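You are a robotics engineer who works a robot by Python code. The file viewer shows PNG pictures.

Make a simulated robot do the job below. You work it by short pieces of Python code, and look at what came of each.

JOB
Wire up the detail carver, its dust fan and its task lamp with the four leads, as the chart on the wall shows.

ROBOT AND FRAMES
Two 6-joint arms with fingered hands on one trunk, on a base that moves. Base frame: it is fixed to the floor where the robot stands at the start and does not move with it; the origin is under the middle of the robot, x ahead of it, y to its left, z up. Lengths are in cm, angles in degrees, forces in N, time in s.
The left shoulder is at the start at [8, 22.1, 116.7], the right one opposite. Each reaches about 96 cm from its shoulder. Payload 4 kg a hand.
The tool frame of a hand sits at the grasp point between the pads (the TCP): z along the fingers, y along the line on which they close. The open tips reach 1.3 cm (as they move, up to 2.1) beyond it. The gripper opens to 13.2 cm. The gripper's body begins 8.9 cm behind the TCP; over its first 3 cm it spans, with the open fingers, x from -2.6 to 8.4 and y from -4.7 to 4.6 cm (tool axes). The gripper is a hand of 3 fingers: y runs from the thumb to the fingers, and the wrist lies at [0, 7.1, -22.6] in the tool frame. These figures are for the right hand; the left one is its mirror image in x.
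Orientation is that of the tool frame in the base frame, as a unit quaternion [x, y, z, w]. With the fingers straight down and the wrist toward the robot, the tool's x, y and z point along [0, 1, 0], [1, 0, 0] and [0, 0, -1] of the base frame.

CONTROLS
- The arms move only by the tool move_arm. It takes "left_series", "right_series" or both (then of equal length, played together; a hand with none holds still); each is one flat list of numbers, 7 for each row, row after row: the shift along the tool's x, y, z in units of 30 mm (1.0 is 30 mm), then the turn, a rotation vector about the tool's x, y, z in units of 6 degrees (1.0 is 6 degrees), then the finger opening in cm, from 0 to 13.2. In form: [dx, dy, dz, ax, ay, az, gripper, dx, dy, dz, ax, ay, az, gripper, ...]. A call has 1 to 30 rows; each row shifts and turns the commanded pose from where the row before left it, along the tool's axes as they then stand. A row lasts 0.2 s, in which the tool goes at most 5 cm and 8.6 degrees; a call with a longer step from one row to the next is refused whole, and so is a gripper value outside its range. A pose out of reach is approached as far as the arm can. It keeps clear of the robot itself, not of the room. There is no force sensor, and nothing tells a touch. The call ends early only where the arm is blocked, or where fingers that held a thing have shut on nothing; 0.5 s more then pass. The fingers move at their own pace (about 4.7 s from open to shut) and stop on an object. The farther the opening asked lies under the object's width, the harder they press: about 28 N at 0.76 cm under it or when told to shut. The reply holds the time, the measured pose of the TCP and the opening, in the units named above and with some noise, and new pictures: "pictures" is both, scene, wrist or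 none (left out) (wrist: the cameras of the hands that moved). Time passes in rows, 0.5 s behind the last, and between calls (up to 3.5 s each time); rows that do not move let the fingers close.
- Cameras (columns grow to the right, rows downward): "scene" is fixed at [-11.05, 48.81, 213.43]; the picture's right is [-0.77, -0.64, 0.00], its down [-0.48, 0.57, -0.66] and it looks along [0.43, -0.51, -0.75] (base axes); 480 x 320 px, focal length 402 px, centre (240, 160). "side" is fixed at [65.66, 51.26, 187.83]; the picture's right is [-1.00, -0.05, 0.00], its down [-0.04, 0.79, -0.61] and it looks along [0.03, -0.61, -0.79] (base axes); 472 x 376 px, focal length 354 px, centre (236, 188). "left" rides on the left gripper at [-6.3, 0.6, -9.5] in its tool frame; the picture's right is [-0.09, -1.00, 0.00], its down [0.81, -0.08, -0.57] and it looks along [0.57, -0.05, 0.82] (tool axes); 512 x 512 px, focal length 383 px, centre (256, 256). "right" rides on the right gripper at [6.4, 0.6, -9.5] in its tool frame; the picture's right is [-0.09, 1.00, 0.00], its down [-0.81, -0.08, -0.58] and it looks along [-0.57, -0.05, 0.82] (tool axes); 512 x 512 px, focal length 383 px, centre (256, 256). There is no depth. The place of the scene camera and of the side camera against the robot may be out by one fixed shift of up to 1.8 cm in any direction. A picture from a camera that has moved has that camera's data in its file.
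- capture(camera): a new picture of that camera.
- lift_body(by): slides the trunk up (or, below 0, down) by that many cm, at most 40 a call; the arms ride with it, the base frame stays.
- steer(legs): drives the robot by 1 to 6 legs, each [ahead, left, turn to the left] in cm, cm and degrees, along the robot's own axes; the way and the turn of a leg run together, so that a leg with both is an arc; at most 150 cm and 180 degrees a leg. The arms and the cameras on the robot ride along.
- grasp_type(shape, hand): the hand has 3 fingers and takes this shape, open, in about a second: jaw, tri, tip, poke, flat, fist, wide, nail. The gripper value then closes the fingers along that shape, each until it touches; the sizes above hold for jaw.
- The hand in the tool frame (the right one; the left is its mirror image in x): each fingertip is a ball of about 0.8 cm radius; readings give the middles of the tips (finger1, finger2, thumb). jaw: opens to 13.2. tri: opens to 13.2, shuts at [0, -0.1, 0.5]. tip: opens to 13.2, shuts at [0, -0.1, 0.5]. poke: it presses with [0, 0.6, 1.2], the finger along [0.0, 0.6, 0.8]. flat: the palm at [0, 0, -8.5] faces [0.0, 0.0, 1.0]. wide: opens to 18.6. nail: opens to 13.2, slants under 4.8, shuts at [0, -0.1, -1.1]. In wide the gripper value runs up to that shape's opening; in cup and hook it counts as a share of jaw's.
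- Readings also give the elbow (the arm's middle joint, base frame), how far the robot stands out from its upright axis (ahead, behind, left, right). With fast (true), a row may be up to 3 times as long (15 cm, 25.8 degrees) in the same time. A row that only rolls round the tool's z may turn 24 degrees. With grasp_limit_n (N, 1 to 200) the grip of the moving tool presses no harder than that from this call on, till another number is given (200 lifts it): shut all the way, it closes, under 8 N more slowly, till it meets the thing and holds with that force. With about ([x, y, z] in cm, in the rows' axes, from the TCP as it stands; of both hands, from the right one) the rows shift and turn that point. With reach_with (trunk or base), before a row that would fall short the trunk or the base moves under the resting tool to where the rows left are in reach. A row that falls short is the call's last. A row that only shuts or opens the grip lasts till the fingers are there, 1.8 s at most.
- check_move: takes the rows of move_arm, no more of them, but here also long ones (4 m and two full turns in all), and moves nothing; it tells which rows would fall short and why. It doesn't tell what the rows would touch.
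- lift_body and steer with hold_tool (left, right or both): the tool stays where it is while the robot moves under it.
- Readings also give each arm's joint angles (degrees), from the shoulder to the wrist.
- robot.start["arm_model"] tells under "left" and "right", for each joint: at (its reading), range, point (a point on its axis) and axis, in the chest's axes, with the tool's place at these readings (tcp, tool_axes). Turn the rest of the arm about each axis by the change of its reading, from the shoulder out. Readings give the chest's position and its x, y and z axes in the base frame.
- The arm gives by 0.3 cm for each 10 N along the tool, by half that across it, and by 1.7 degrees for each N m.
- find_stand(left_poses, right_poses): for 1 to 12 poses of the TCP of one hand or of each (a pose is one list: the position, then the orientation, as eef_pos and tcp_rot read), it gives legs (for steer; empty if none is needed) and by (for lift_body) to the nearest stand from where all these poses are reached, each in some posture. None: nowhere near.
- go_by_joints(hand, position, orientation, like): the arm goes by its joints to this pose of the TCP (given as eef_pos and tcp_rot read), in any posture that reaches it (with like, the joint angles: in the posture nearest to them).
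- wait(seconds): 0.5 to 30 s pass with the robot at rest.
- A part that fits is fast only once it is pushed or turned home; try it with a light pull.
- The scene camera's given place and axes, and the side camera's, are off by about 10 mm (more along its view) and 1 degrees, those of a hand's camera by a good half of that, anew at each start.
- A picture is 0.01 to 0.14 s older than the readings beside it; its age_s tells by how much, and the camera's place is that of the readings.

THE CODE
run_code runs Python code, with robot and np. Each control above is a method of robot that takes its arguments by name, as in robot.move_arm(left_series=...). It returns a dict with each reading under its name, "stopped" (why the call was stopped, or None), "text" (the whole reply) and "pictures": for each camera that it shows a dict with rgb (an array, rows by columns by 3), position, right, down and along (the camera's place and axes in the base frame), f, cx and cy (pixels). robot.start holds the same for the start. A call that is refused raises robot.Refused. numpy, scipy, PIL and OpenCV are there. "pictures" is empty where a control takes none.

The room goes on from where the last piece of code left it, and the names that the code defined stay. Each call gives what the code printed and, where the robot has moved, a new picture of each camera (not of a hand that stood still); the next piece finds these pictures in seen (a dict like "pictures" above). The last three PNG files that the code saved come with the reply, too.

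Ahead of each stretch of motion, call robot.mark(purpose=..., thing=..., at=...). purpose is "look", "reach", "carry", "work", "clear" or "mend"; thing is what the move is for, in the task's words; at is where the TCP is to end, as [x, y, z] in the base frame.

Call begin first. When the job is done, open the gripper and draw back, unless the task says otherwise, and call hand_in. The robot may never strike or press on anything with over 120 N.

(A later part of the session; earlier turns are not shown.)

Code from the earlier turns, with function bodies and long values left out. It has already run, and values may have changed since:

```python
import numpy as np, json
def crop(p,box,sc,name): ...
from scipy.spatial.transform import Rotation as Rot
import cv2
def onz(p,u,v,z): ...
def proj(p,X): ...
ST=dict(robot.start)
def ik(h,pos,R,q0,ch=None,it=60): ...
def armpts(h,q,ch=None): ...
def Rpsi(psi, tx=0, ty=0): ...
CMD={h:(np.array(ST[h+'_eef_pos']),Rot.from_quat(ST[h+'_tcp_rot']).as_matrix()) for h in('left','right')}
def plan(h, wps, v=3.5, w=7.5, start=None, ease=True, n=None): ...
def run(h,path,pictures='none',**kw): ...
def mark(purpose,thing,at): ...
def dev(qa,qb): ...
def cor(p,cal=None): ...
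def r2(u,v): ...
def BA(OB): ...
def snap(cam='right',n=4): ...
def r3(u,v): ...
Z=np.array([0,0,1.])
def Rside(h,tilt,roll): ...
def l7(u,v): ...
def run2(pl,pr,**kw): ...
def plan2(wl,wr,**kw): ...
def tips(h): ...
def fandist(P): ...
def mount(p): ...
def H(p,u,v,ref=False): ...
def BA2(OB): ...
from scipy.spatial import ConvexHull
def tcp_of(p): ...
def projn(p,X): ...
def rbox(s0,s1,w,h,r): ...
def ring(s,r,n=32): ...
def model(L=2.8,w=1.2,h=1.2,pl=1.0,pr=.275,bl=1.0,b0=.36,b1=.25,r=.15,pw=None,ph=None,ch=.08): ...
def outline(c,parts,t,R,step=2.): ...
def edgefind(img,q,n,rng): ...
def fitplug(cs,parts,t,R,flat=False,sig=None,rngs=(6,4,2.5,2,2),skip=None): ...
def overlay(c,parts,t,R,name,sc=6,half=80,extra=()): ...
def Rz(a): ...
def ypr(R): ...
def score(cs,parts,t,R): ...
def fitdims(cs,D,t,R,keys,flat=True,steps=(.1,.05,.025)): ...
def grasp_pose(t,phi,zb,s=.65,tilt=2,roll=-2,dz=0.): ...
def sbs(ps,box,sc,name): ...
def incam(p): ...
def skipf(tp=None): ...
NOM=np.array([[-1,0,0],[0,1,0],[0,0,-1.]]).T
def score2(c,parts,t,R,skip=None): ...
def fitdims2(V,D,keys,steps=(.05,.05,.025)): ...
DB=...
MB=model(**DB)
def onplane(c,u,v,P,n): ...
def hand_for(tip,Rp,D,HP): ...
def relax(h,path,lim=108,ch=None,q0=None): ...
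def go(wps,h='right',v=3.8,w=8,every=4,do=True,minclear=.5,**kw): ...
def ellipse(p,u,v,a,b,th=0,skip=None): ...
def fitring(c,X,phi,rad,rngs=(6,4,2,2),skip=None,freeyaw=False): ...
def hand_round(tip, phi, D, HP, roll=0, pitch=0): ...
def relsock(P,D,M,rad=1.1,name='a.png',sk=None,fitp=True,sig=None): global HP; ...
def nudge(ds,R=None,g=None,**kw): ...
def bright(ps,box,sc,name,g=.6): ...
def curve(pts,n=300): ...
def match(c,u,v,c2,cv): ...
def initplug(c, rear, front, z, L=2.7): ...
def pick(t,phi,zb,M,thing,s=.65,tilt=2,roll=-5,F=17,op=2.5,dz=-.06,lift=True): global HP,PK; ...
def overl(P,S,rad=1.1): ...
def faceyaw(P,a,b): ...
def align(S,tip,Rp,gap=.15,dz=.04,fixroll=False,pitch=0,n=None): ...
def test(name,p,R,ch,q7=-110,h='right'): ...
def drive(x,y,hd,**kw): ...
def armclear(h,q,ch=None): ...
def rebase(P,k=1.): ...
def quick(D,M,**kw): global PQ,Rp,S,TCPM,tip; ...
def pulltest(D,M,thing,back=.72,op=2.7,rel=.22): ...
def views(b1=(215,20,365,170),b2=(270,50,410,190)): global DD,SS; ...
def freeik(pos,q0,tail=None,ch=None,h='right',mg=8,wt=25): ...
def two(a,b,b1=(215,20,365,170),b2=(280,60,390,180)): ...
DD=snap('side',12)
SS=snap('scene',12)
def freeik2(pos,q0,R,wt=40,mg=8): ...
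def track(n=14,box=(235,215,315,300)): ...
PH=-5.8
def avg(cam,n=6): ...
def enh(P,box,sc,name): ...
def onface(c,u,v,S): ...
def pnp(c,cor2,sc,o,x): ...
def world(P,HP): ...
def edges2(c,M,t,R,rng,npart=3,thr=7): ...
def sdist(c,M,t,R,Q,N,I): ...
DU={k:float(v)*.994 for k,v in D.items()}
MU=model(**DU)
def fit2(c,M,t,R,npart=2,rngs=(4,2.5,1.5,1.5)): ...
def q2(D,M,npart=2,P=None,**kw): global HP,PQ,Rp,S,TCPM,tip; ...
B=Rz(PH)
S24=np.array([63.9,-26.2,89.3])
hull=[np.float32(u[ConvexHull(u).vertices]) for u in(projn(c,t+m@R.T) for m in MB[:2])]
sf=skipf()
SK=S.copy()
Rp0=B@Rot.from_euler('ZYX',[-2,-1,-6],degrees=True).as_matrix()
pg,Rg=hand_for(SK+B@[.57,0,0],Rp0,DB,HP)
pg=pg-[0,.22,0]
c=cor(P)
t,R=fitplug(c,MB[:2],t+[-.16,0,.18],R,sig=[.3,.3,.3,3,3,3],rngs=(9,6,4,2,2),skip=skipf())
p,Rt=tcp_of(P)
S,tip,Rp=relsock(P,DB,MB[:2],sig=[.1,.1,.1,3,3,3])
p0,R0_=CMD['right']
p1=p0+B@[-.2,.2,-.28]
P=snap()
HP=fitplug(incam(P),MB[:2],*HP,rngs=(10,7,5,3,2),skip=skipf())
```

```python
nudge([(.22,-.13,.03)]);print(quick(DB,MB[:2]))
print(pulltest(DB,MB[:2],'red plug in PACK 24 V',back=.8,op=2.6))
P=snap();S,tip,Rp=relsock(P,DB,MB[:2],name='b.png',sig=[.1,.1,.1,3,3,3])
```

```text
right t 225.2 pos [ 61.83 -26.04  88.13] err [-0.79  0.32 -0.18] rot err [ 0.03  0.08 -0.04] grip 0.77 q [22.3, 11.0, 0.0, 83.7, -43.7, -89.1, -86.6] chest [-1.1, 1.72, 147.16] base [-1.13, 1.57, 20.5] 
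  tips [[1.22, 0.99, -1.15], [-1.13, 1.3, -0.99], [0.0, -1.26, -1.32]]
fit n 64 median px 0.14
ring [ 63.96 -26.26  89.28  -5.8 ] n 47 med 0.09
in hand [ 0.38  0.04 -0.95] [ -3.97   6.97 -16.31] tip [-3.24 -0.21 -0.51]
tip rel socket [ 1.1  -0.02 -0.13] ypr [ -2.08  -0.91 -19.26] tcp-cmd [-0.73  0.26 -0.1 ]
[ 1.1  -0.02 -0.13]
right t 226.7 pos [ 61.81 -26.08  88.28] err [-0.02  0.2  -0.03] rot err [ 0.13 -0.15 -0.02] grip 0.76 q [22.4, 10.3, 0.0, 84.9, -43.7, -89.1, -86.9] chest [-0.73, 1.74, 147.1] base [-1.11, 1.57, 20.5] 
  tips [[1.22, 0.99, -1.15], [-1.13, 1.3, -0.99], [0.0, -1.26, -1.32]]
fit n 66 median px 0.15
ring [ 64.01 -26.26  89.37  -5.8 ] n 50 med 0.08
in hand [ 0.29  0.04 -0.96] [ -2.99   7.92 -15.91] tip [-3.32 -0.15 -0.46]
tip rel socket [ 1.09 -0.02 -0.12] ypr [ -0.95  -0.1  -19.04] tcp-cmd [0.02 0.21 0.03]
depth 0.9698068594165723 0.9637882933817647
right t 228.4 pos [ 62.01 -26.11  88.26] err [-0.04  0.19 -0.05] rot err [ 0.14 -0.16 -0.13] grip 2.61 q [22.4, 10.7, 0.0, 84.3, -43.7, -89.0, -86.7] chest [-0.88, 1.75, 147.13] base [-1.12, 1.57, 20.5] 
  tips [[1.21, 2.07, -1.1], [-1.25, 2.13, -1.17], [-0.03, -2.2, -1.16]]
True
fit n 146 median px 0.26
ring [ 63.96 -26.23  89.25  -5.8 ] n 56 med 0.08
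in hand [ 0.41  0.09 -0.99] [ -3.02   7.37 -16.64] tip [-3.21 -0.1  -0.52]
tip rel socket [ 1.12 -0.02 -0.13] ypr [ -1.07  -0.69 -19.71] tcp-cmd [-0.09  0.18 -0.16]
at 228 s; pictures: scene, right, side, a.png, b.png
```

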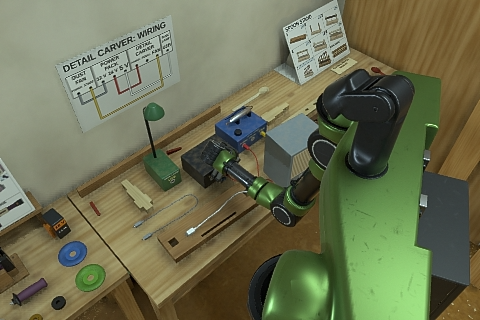

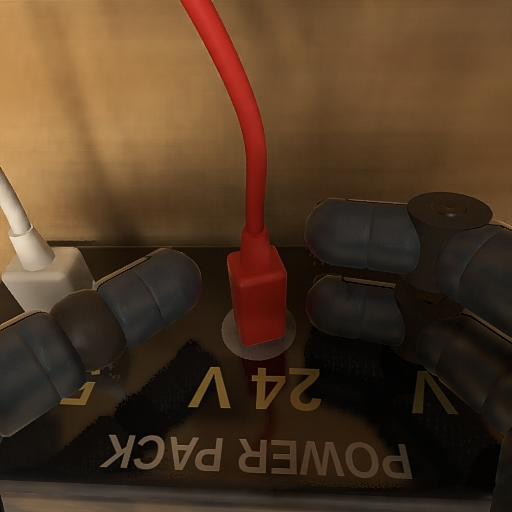

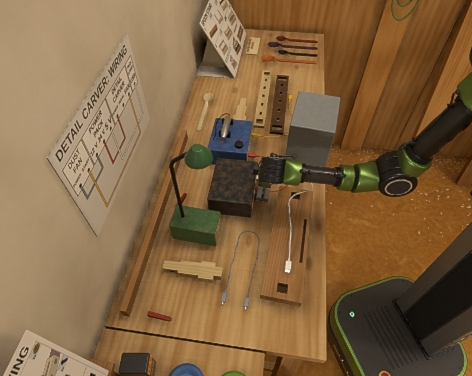

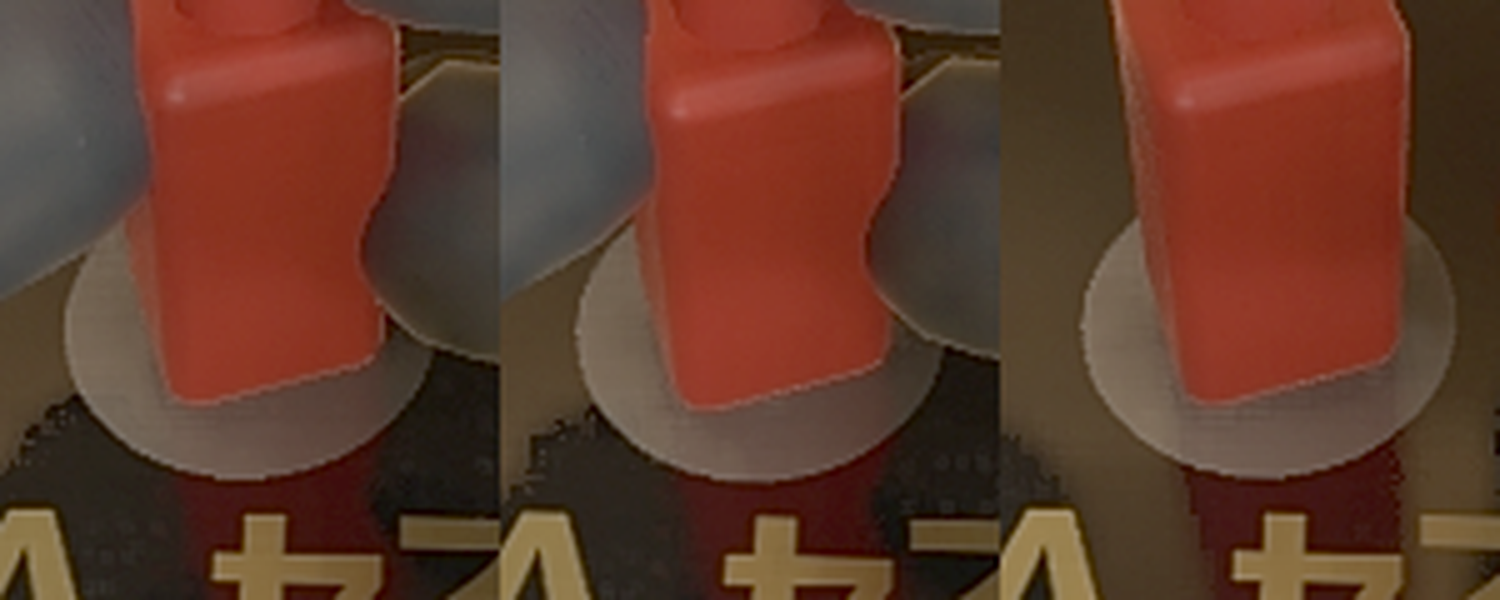

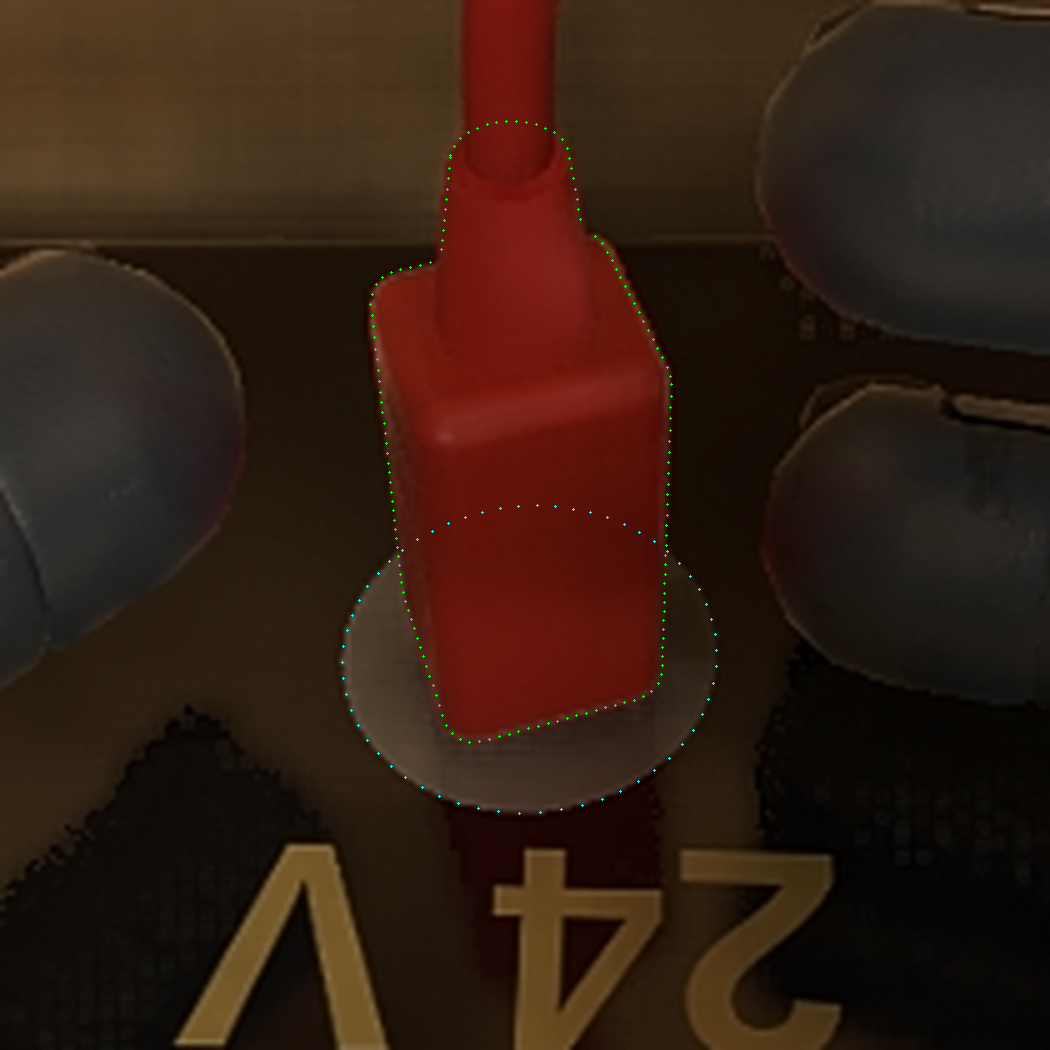

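```python
views((200,130,380,320),(150,130,330,290));cd,cs_=cor(DD),cor(SS)
t0=onz(cd,288.5,261,88.76);t,R=fitplug([cd,cs_],MU,t0,Rz(85),sig=[1,1,.05,.01,.01,10],rngs=(3,2,2,1.5));print(t,ypr(R));phi=ypr(R)[0]
pg,Rg=grasp_pose(t,phi,88.15,.75,6,-4)
SL=np.array([75.7,-9.5,89.3]);HPn=(np.array([.75,.1,-1.0]),NOM@Rot.from_euler('ZYX',[-6,6,-4],degrees=True).as_matrix())
pl_,Rl=hand_for(SL+Rz(-9)[:,0]*2.,Rz(-9),DU,HPn);test('pick',pg,Rg,None);test('lamp',pl_,Rl,None)
q,e=ik('right',pl_,Rl,np.array(ST['right_joint angles']));print(armpts('right',q))
p0,R0_=CMD['right'];mark('reach','free white plug',pg)
go([(p0+[-.4,0,3],R0_,3.),((58,-17,97),Rpsi(115,-2,-7),3.),(pg+3.5*Z,Rg,3.)])
P=snap();c=cor(P);t,R=fitplug(c,MU,t,R,flat=True,rngs=(12,8,5,3,2),skip=skipf());print(t,ypr(R));overlay(c,MU,t,R,'a.png',sc=5,half=95)
```

```text
fit n 22 median px 0.2
[53.38  0.79 88.76] [83.03 -0.    0.  ]
   pick [  -5.   -1.    0.  100.  -16.  -66. -143.] e 0.0 m 29 fan 21.8
   lamp [  8.  40.   0.  40. -37. -86. -68.] e 0.0 m 29 fan 22.1
[[ 14.08 -16.25 157.5 ]
 [ 14.09 -16.24 147.14]
 [ 21.17 -14.69 138.53]
 [ 40.52 -10.48 120.89]
 [ 50.4   -8.32 115.25]
 [ 72.77  -3.47 111.19]
 [ 73.14  -7.67 105.6 ]]
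0 [ 61.8 -26.3  90.3] [ 22.  11.   0.  87. -44. -91. -89.] e 0.0 m 24 elb [ 25. -17. 111.] wr [ 59. -18. 112.]
4 [ 58.1 -17.2  97. ] [  15.    3.    0.  109.  -34.  -92. -114.] e 0.0 m 23 elb [ 20. -16. 110.] wr [ 53. -13. 120.]
8 [55.2 -7.2 96.2] [   4.   -1.    0.  113.  -25.  -83. -130.] e 0.0 m 32 elb [ 17. -15. 110.] wr [ 49.  -6. 119.]
12 [53.4  1.7 91.5] [  -5.   -1.    0.  105.  -15.  -71. -144.] e 0.0 m 28 elb [ 17. -15. 110.] wr [ 48.  -0. 114.]
rows 13 margin 22.4 arm-fan 9.3 every row is in reach
right t 231.7 pos [53.3   1.75 91.41] err [-0.06  0.09 -0.05] rot err [-0.06  0.1   0.12] grip 2.97 q [-5.5, -1.4, 0.0, 105.9, -15.6, -71.3, -143.9] chest [-0.96, 1.86, 147.15] base [-1.12, 1.57, 20.5] 
  tips [[1.27, 2.3, -1.09], [-1.19, 2.32, -1.18], [0.04, -2.34, -1.19]]
fit n 155 median px 0.15
[53.35  0.68 88.74] [81.45  0.    0.  ]
at 232 s; pictures: scene, right, side, b.png, c.png, a.png
```

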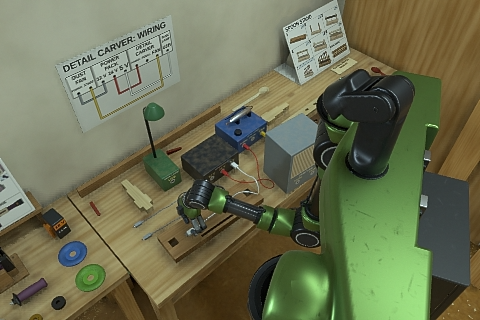

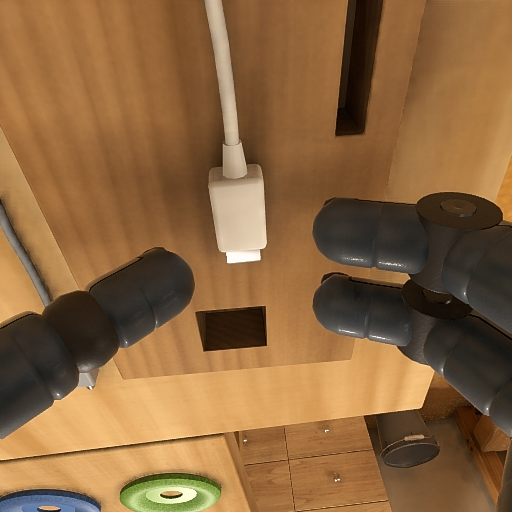

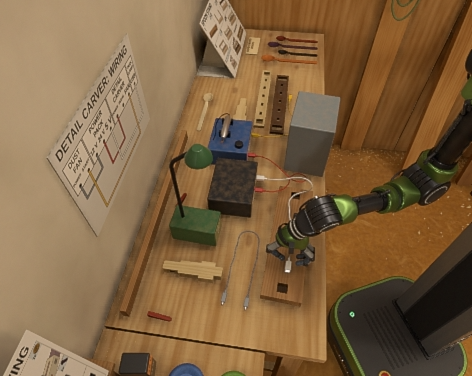

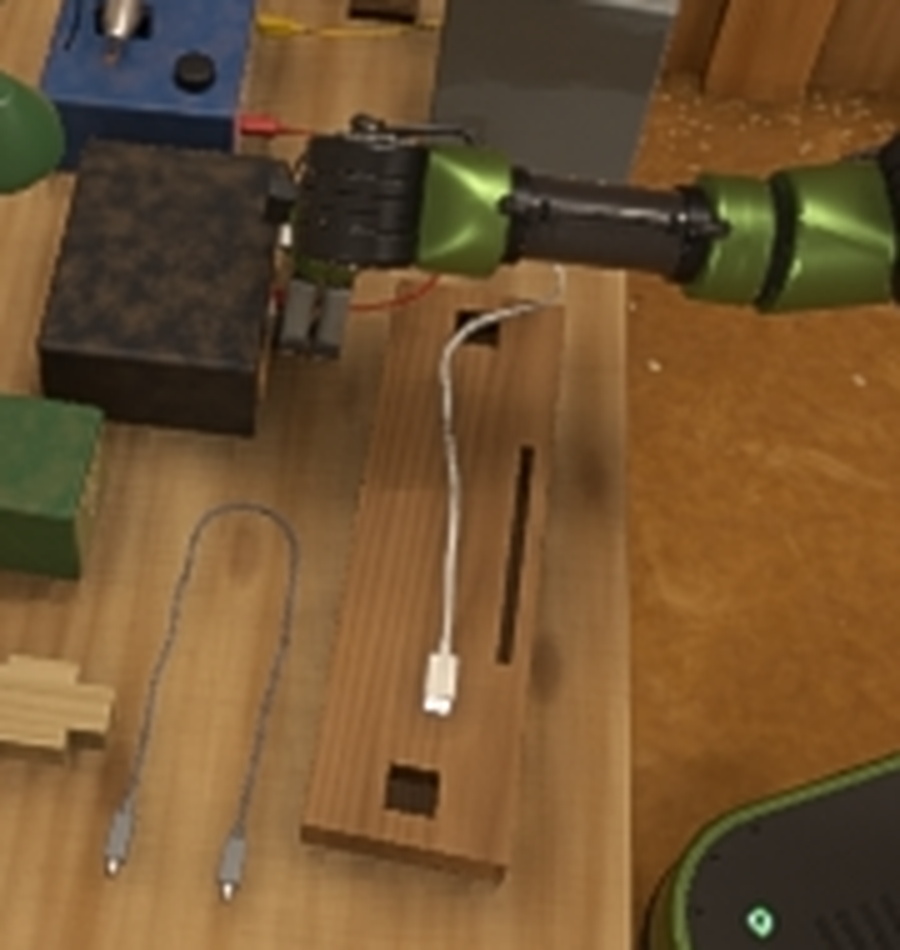

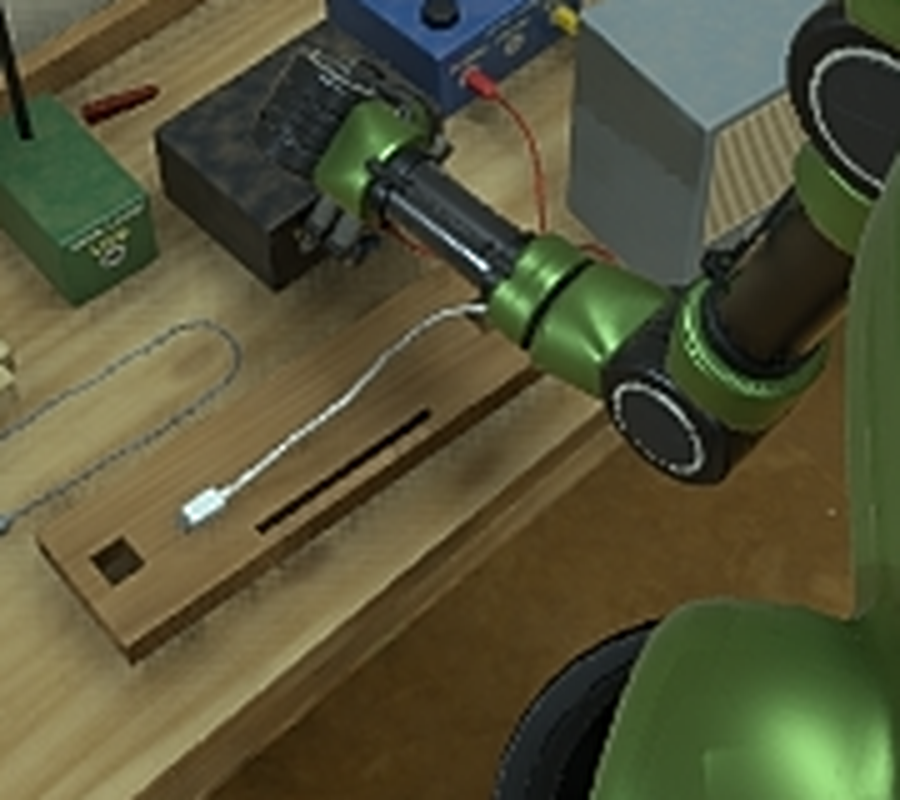

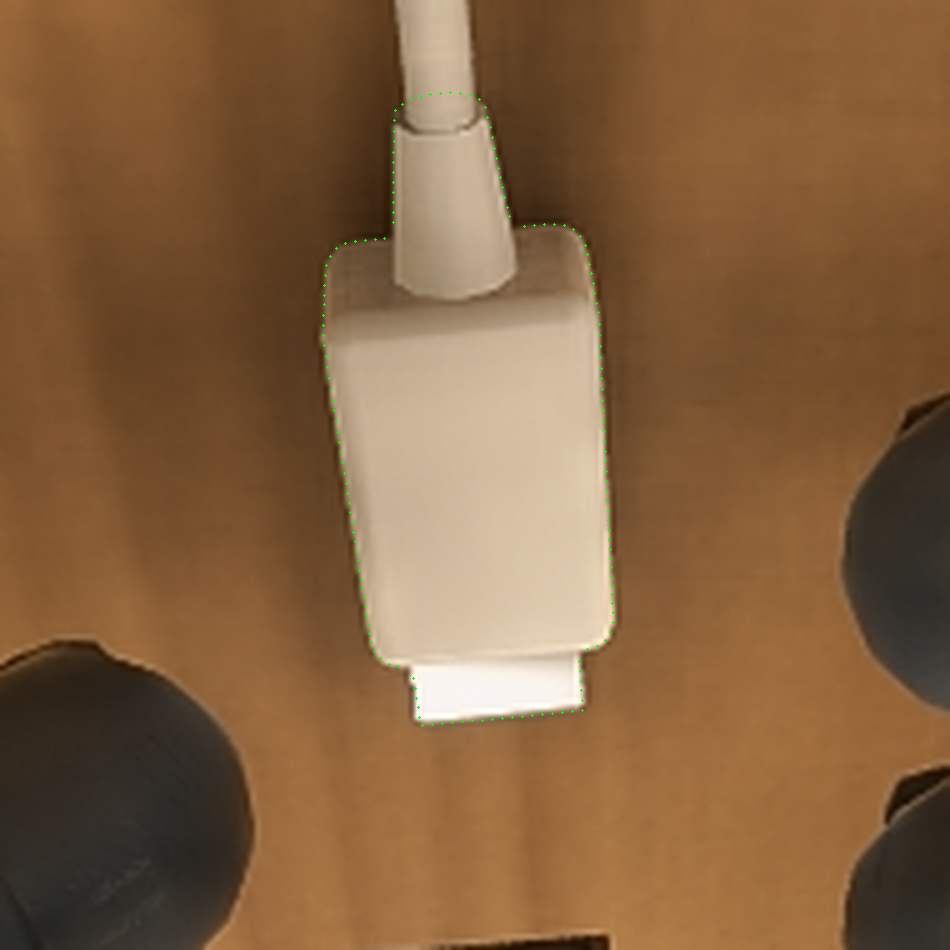

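```python
pick(t,ypr(R)[0],88.15,MU,'free white plug',s=.68,tilt=6,roll=-4,F=18,op=2.8,dz=-.05)
HP=fit2(incam(PK),MU,*HP,npart=3);print(HP[0],ypr(NOM.T@HP[1]),[(np.array(x)-HP[0])@HP[1] for x in ST['right_fingertips']]);overlay(incam(PK),MU,*HP,'a.png',sc=5,half=95)
```

```text
right t 235.9 pos [53.16  1.68 91.14] err [-0.18  0.2  -0.07] rot err [-0.11  0.04  0.07] grip 1.34 q [-5.4, -1.4, 0.0, 105.4, -16.4, -71.4, -142.4] chest [-0.96, 1.87, 147.15] base [-1.12, 1.57, 20.5] 
  tips [[1.19, 1.31, -1.16], [-1.2, 1.29, -1.05], [0.04, -1.54, -1.48]]
fit n 97 median px 0.15
[ 0.94 -0.02 -1.06] [-4.17  6.99 -5.66]
fit2 n 221 med 0.25
[ 0.92 -0.02 -1.02] [-4.17  6.75 -5.83] [array([-0.38,  1.29,  0.23]), array([2.01, 1.43, 0.41]), array([ 0.93, -1.5 ,  0.42])]
at 236 s; pictures: scene, right, side, a.png
```

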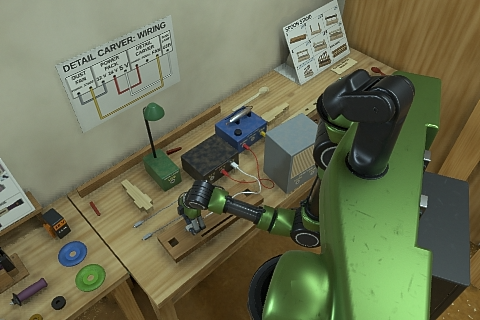

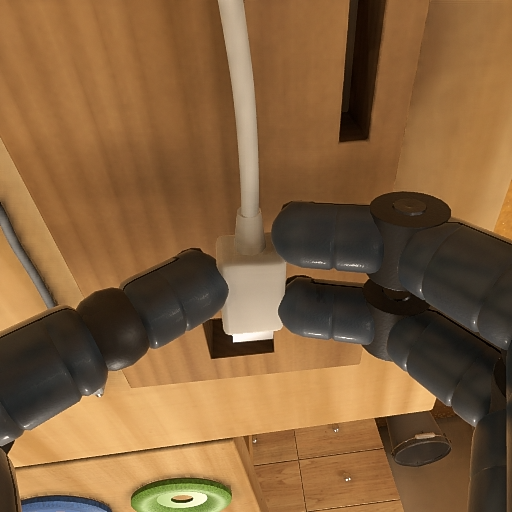

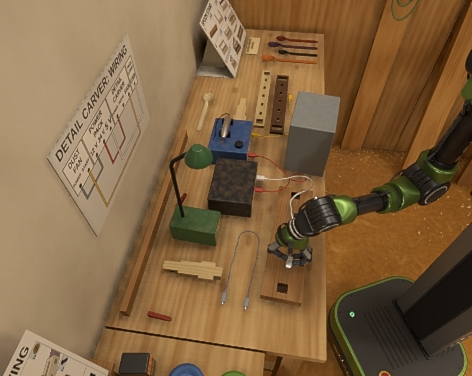

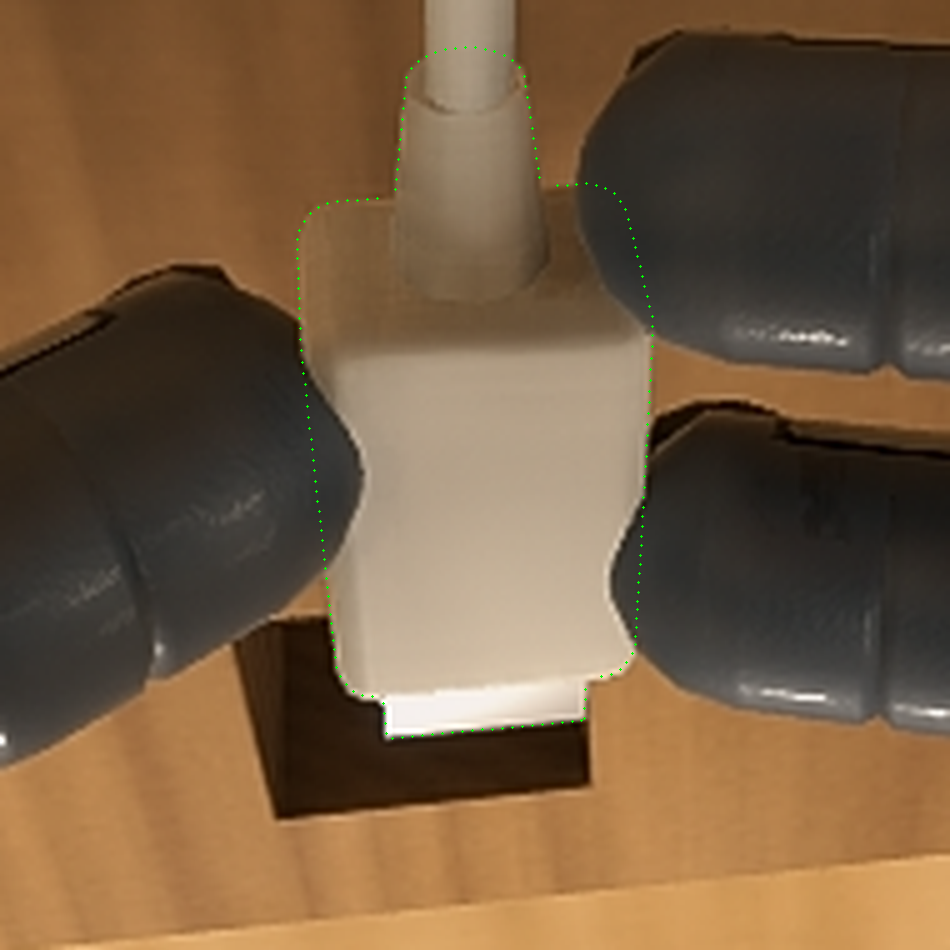

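```python
PH=-9;SK=SL.copy();pp,Rr=hand_for(SK-Rz(PH)[:,0]*1.8,Rz(PH),DU,HP)
mark('carry','white lead to LAMP USB',pp)
go([((59,-3.5,92),Rpsi(125,-5,-6)),(pp+Rz(PH)@[-3.5,.3,1],Rr),(pp,Rr)],v=3.2)
P=snap(n=6);c=cor(P);print(proj(c,SK));crop(P,(150,250,380,500),4,'a.png')
views((160,130,340,320),(120,90,300,260))
```

```text
0 [53.6  1.1 91.4] [  -5.   -1.    0.  105.  -18.  -73. -139.] e 0.0 m 33 elb [ 17. -15. 110.] wr [ 48.  -0. 114.]
4 [57.4 -2.4 92. ] [  -2.    5.    0.   99.  -30.  -85. -113.] e 0.0 m 30 elb [ 20. -13. 110.] wr [ 52.  -0. 115.]
8 [63.1 -5.8 91. ] [  3.  15.   0.  85. -35. -95. -88.] e 0.0 m 20 elb [ 27. -12. 112.] wr [ 59.  -2. 114.]
12 [71.4 -8.6 88.4] [  8.  31.   0.  56. -35. -92. -69.] e 0.0 m 23 elb [ 36. -11. 117.] wr [ 69.  -3. 111.]
rows 13 margin 17.3 arm-fan 19.6 every row is in reach
right t 239.1 pos [71.52 -8.47 88.43] err [0.11 0.17 0.02] rot err [0.25 0.01 0.13] grip 1.35 q [7.5, 29.7, 0.0, 58.5, -34.8, -93.3, -69.7] chest [-0.84, 1.82, 147.12] base [-1.12, 1.57, 20.5] 
  tips [[1.19, 1.31, -1.16], [-1.2, 1.29, -1.05], [-0.06, -1.44, -1.44]]
[249.25 367.24]
at 239 s; pictures: scene, right, side, a.png, b.png, c.png
```

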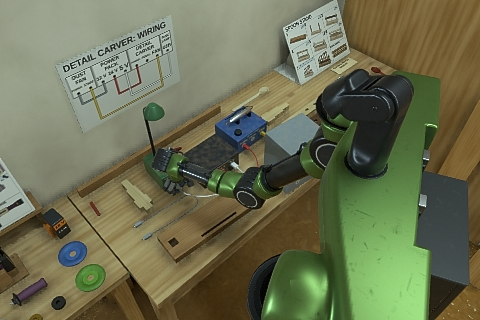

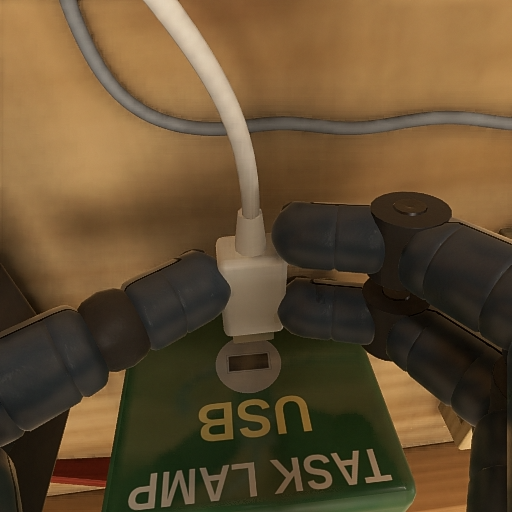

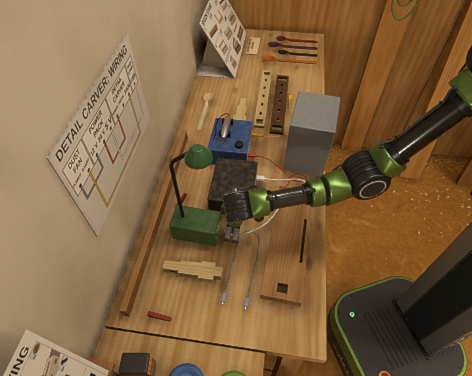

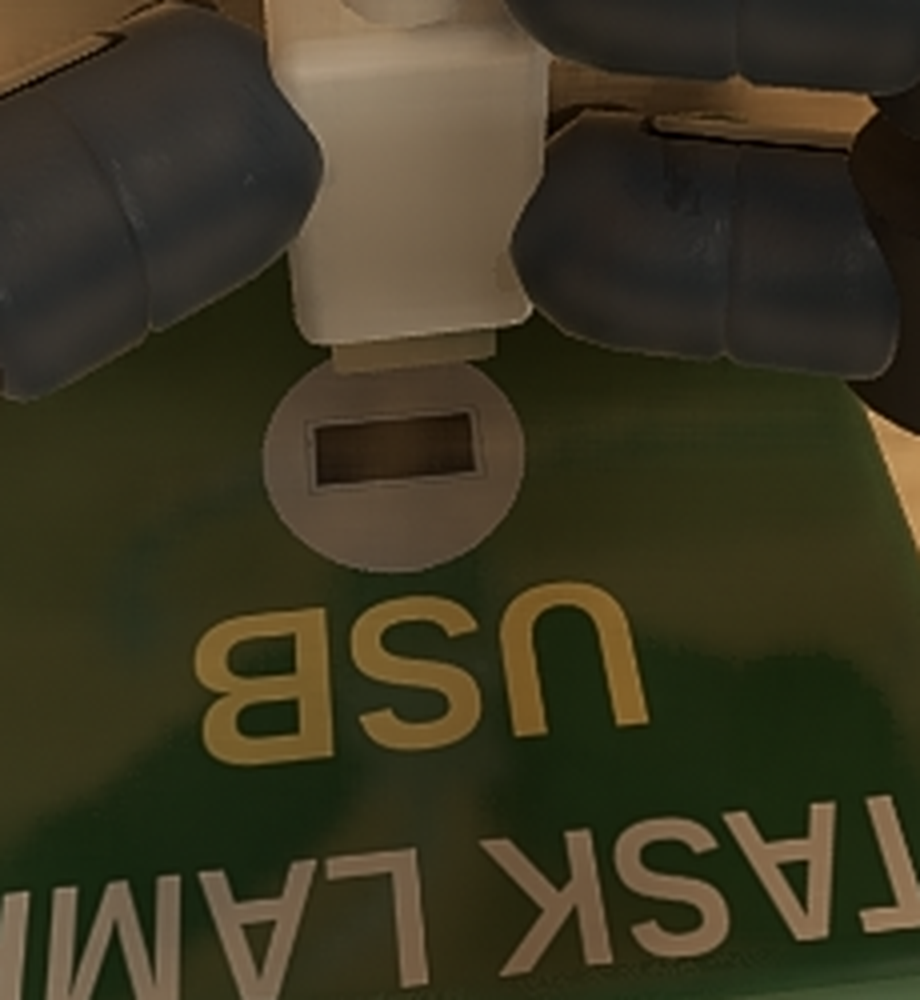

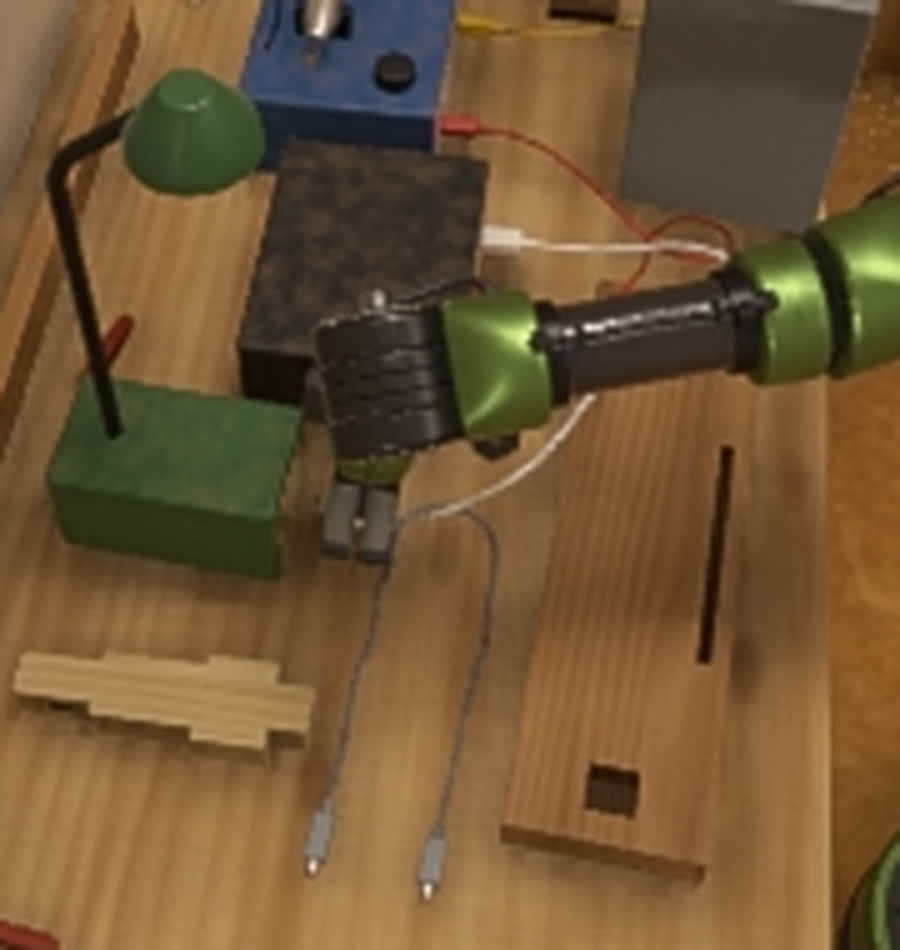

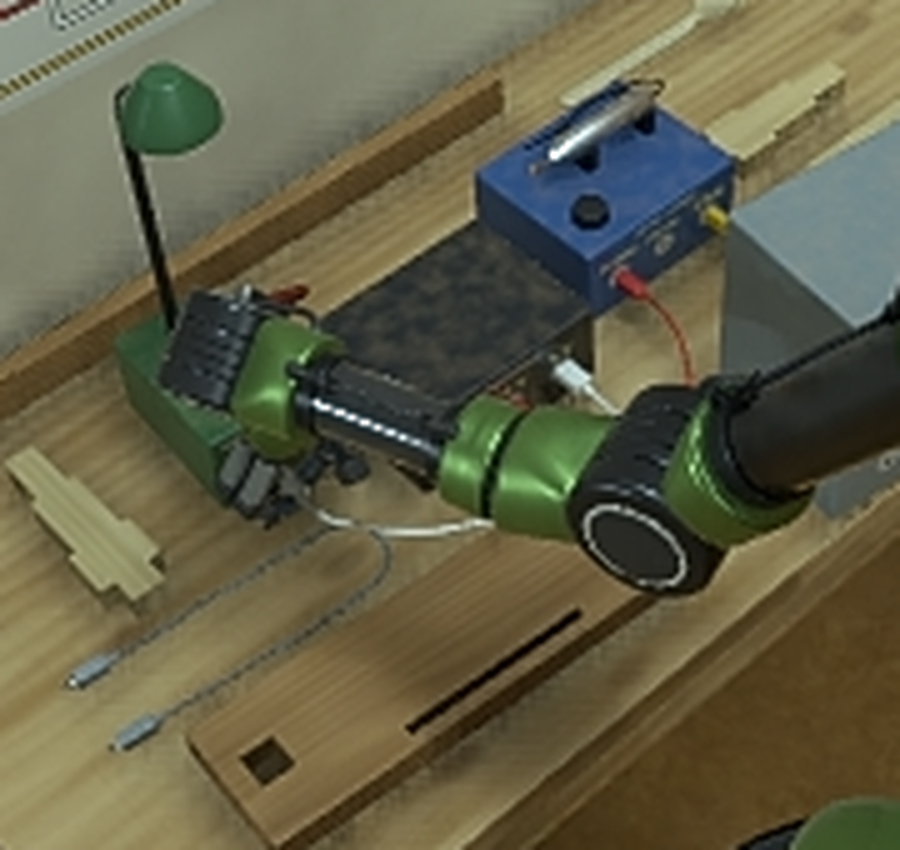

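```python
S=fitring(c,SK,PH,1.1,freeyaw=True,skip=lambda q:q[1]<346)
a,b=onz(c,150+310/4,250+492/4,89.6),onz(c,150+483/4,250+477/4,89.6);print(np.degrees(np.arctan2(*(b-a)[1::-1]))-90)
a,b=onz(c,150+240/4,250+614/4,91),onz(c,150+590/4,250+583/4,91);print(np.degrees(np.arctan2(*(b-a)[1::-1]))-90)
a,b=onz(c,150+30/4,250+884/4,92.3),onz(c,150+905/4,250+793/4,92.3);print(np.degrees(np.arctan2(*(b-a)[1::-1]))-90)
SK=S.copy();q2(DU,MU,npart=3)
```

```text
ring [75.54 -9.49 89.22 -9.14] n 63 med 0.06
-10.07547441851743
-10.569994431045501
-10.38230337522485
fit2 n 211 med 0.14
ring [75.54 -9.49 89.22 -9.  ] n 69 med 0.06
in hand [ 0.92 -0.   -1.07] [-4.36  6.95 -7.53] tip [-2.64 -0.27 -0.63]
tip rel socket [-1.6   0.16  0.12] ypr [-0.12  0.28 -1.6 ] tcp-cmd [0.04 0.14 0.01]
at 239 s; pictures: a.png
```

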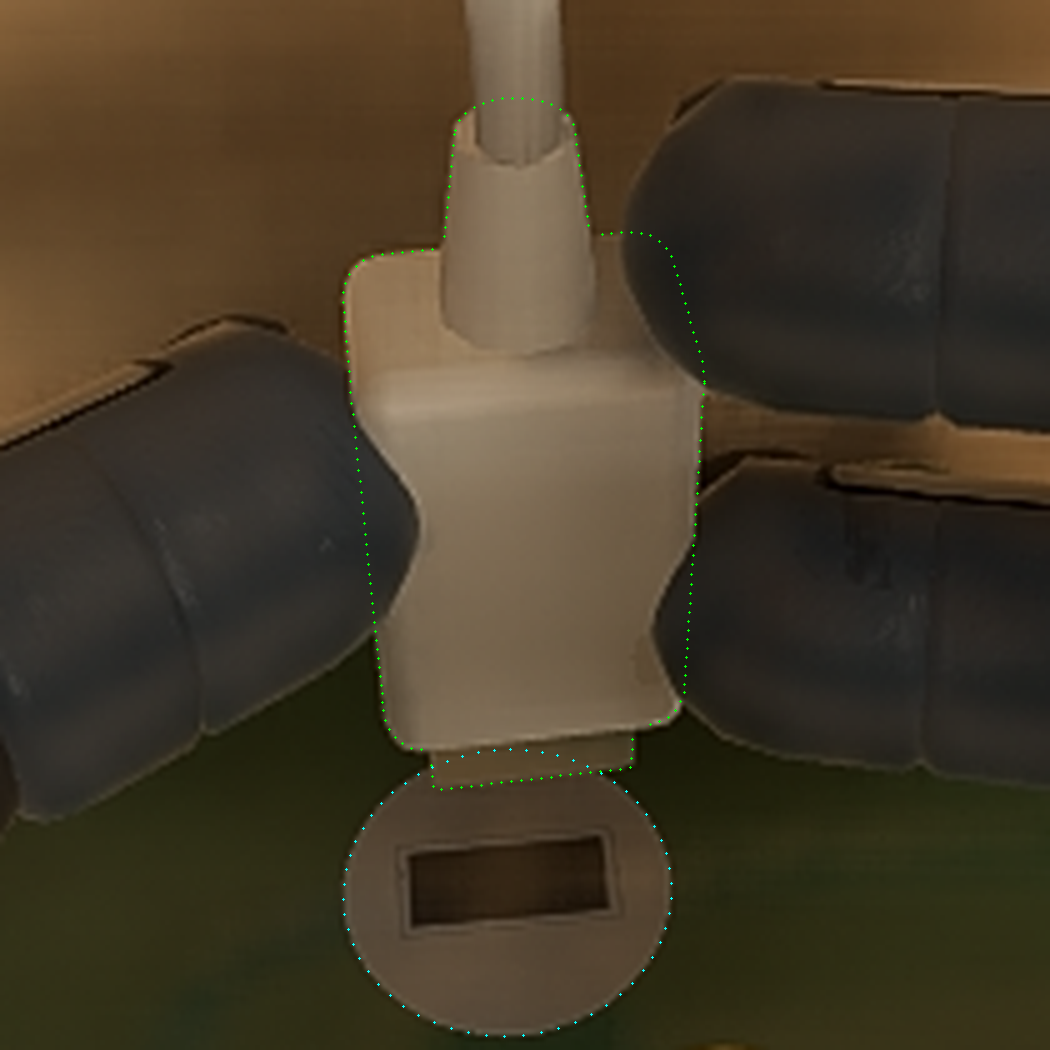

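```python
PH=-10.2;q2(DU,MU,npart=3);DL0=DD;SL0=SS
align(S,tip,Rp,gap=.15,dz=-.02,fixroll=True);print(q2(DU,MU,npart=3));enh(PQ,(210,310,290,370),12,'b.png')
```

```text
fit2 n 211 med 0.14
ring [ 75.55  -9.49  89.22 -10.2 ] n 69 med 0.14
in hand [ 0.92 -0.   -1.07] [-4.36  6.96 -7.55] tip [-2.64 -0.27 -0.63]
tip rel socket [-1.61  0.12  0.12] ypr [ 1.08  0.29 -1.61] tcp-cmd [0.04 0.14 0.01]
right t 240.1 pos [72.76 -8.76 88.37] err [-0.09  0.19  0.11] rot err [0.14 0.08 0.14] grip 1.35 q [8.6, 32.2, 0.0, 54.3, -33.2, -91.0, -68.3] chest [-0.83, 1.82, 147.12] base [-1.12, 1.57, 20.5] 
  tips [[1.19, 1.31, -1.16], [-1.2, 1.29, -1.05], [-0.06, -1.44, -1.44]]
fit2 n 208 med 0.15
ring [ 75.44  -9.52  89.25 -10.2 ] n 55 med 0.1
in hand [ 0.92  0.01 -1.06] [-4.43  6.89 -7.75] tip [-2.65 -0.27 -0.63]
tip rel socket [-0.16  0.06 -0.07] ypr [-0.   -0.01 -0.14] tcp-cmd [-0.07  0.15 -0.02]
[-0.16  0.06 -0.07]
at 240 s; pictures: scene, right, side, a.png, b.png
```

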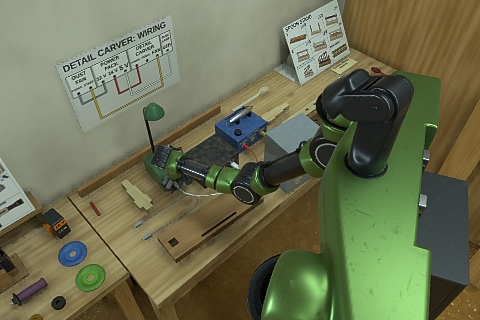

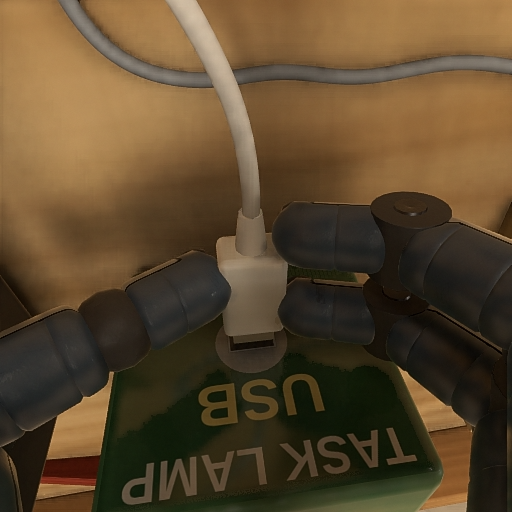

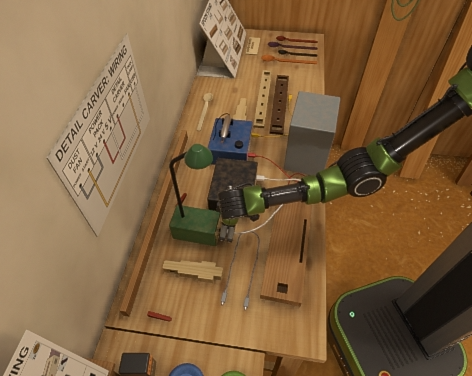

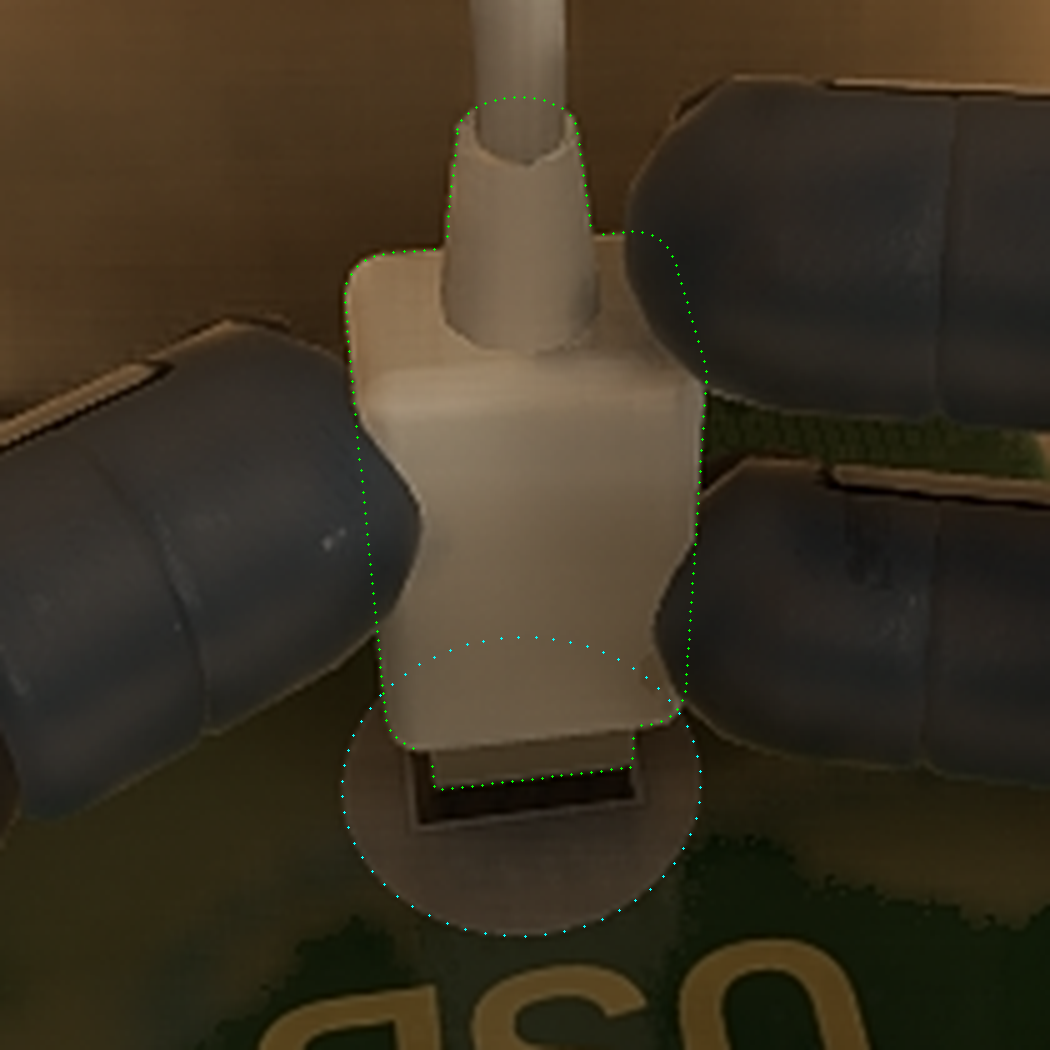

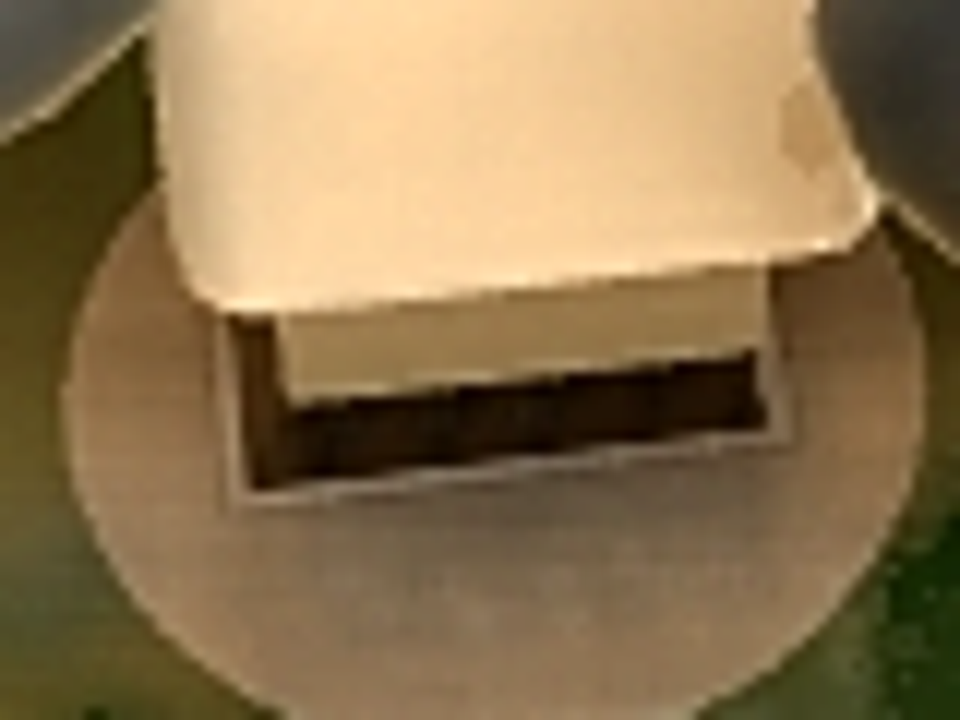

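```python
mark('work','white plug into LAMP USB',CMD['right'][0]+Rz(PH)[:,0]*1.0)
nudge([(.08,-.07,.03),(.4,-.07,.03),(.75,-.07,.03),(1.05,-.07,.03)],grasp_limit_n=20);print(q2(DU,MU))
```

```text
right t 241.2 pos [73.24 -8.83 88.33] err [-0.63  0.37  0.04] rot err [0.14 0.19 0.26] grip 1.35 q [9.0, 33.9, 0.0, 51.1, -33.3, -89.8, -68.0] chest [-0.99, 1.84, 147.26] base [-1.14, 1.57, 20.5] 
  tips [[1.19, 1.31, -1.16], [-1.2, 1.29, -1.05], [-0.06, -1.44, -1.44]]
fit2 n 173 med 0.18
ring [ 75.53  -9.35  89.23 -10.2 ] n 46 med 0.08
in hand [ 0.98  0.01 -1.07] [-4.25  5.49 -7.65] tip [-2.6  -0.26 -0.72]
tip rel socket [0.31 0.   0.02] ypr [ 0.1  -1.22 -0.14] tcp-cmd [-0.55  0.34 -0.05]
[0.31 0.   0.02]
at 241 s; pictures: scene, right, side, a.png
```

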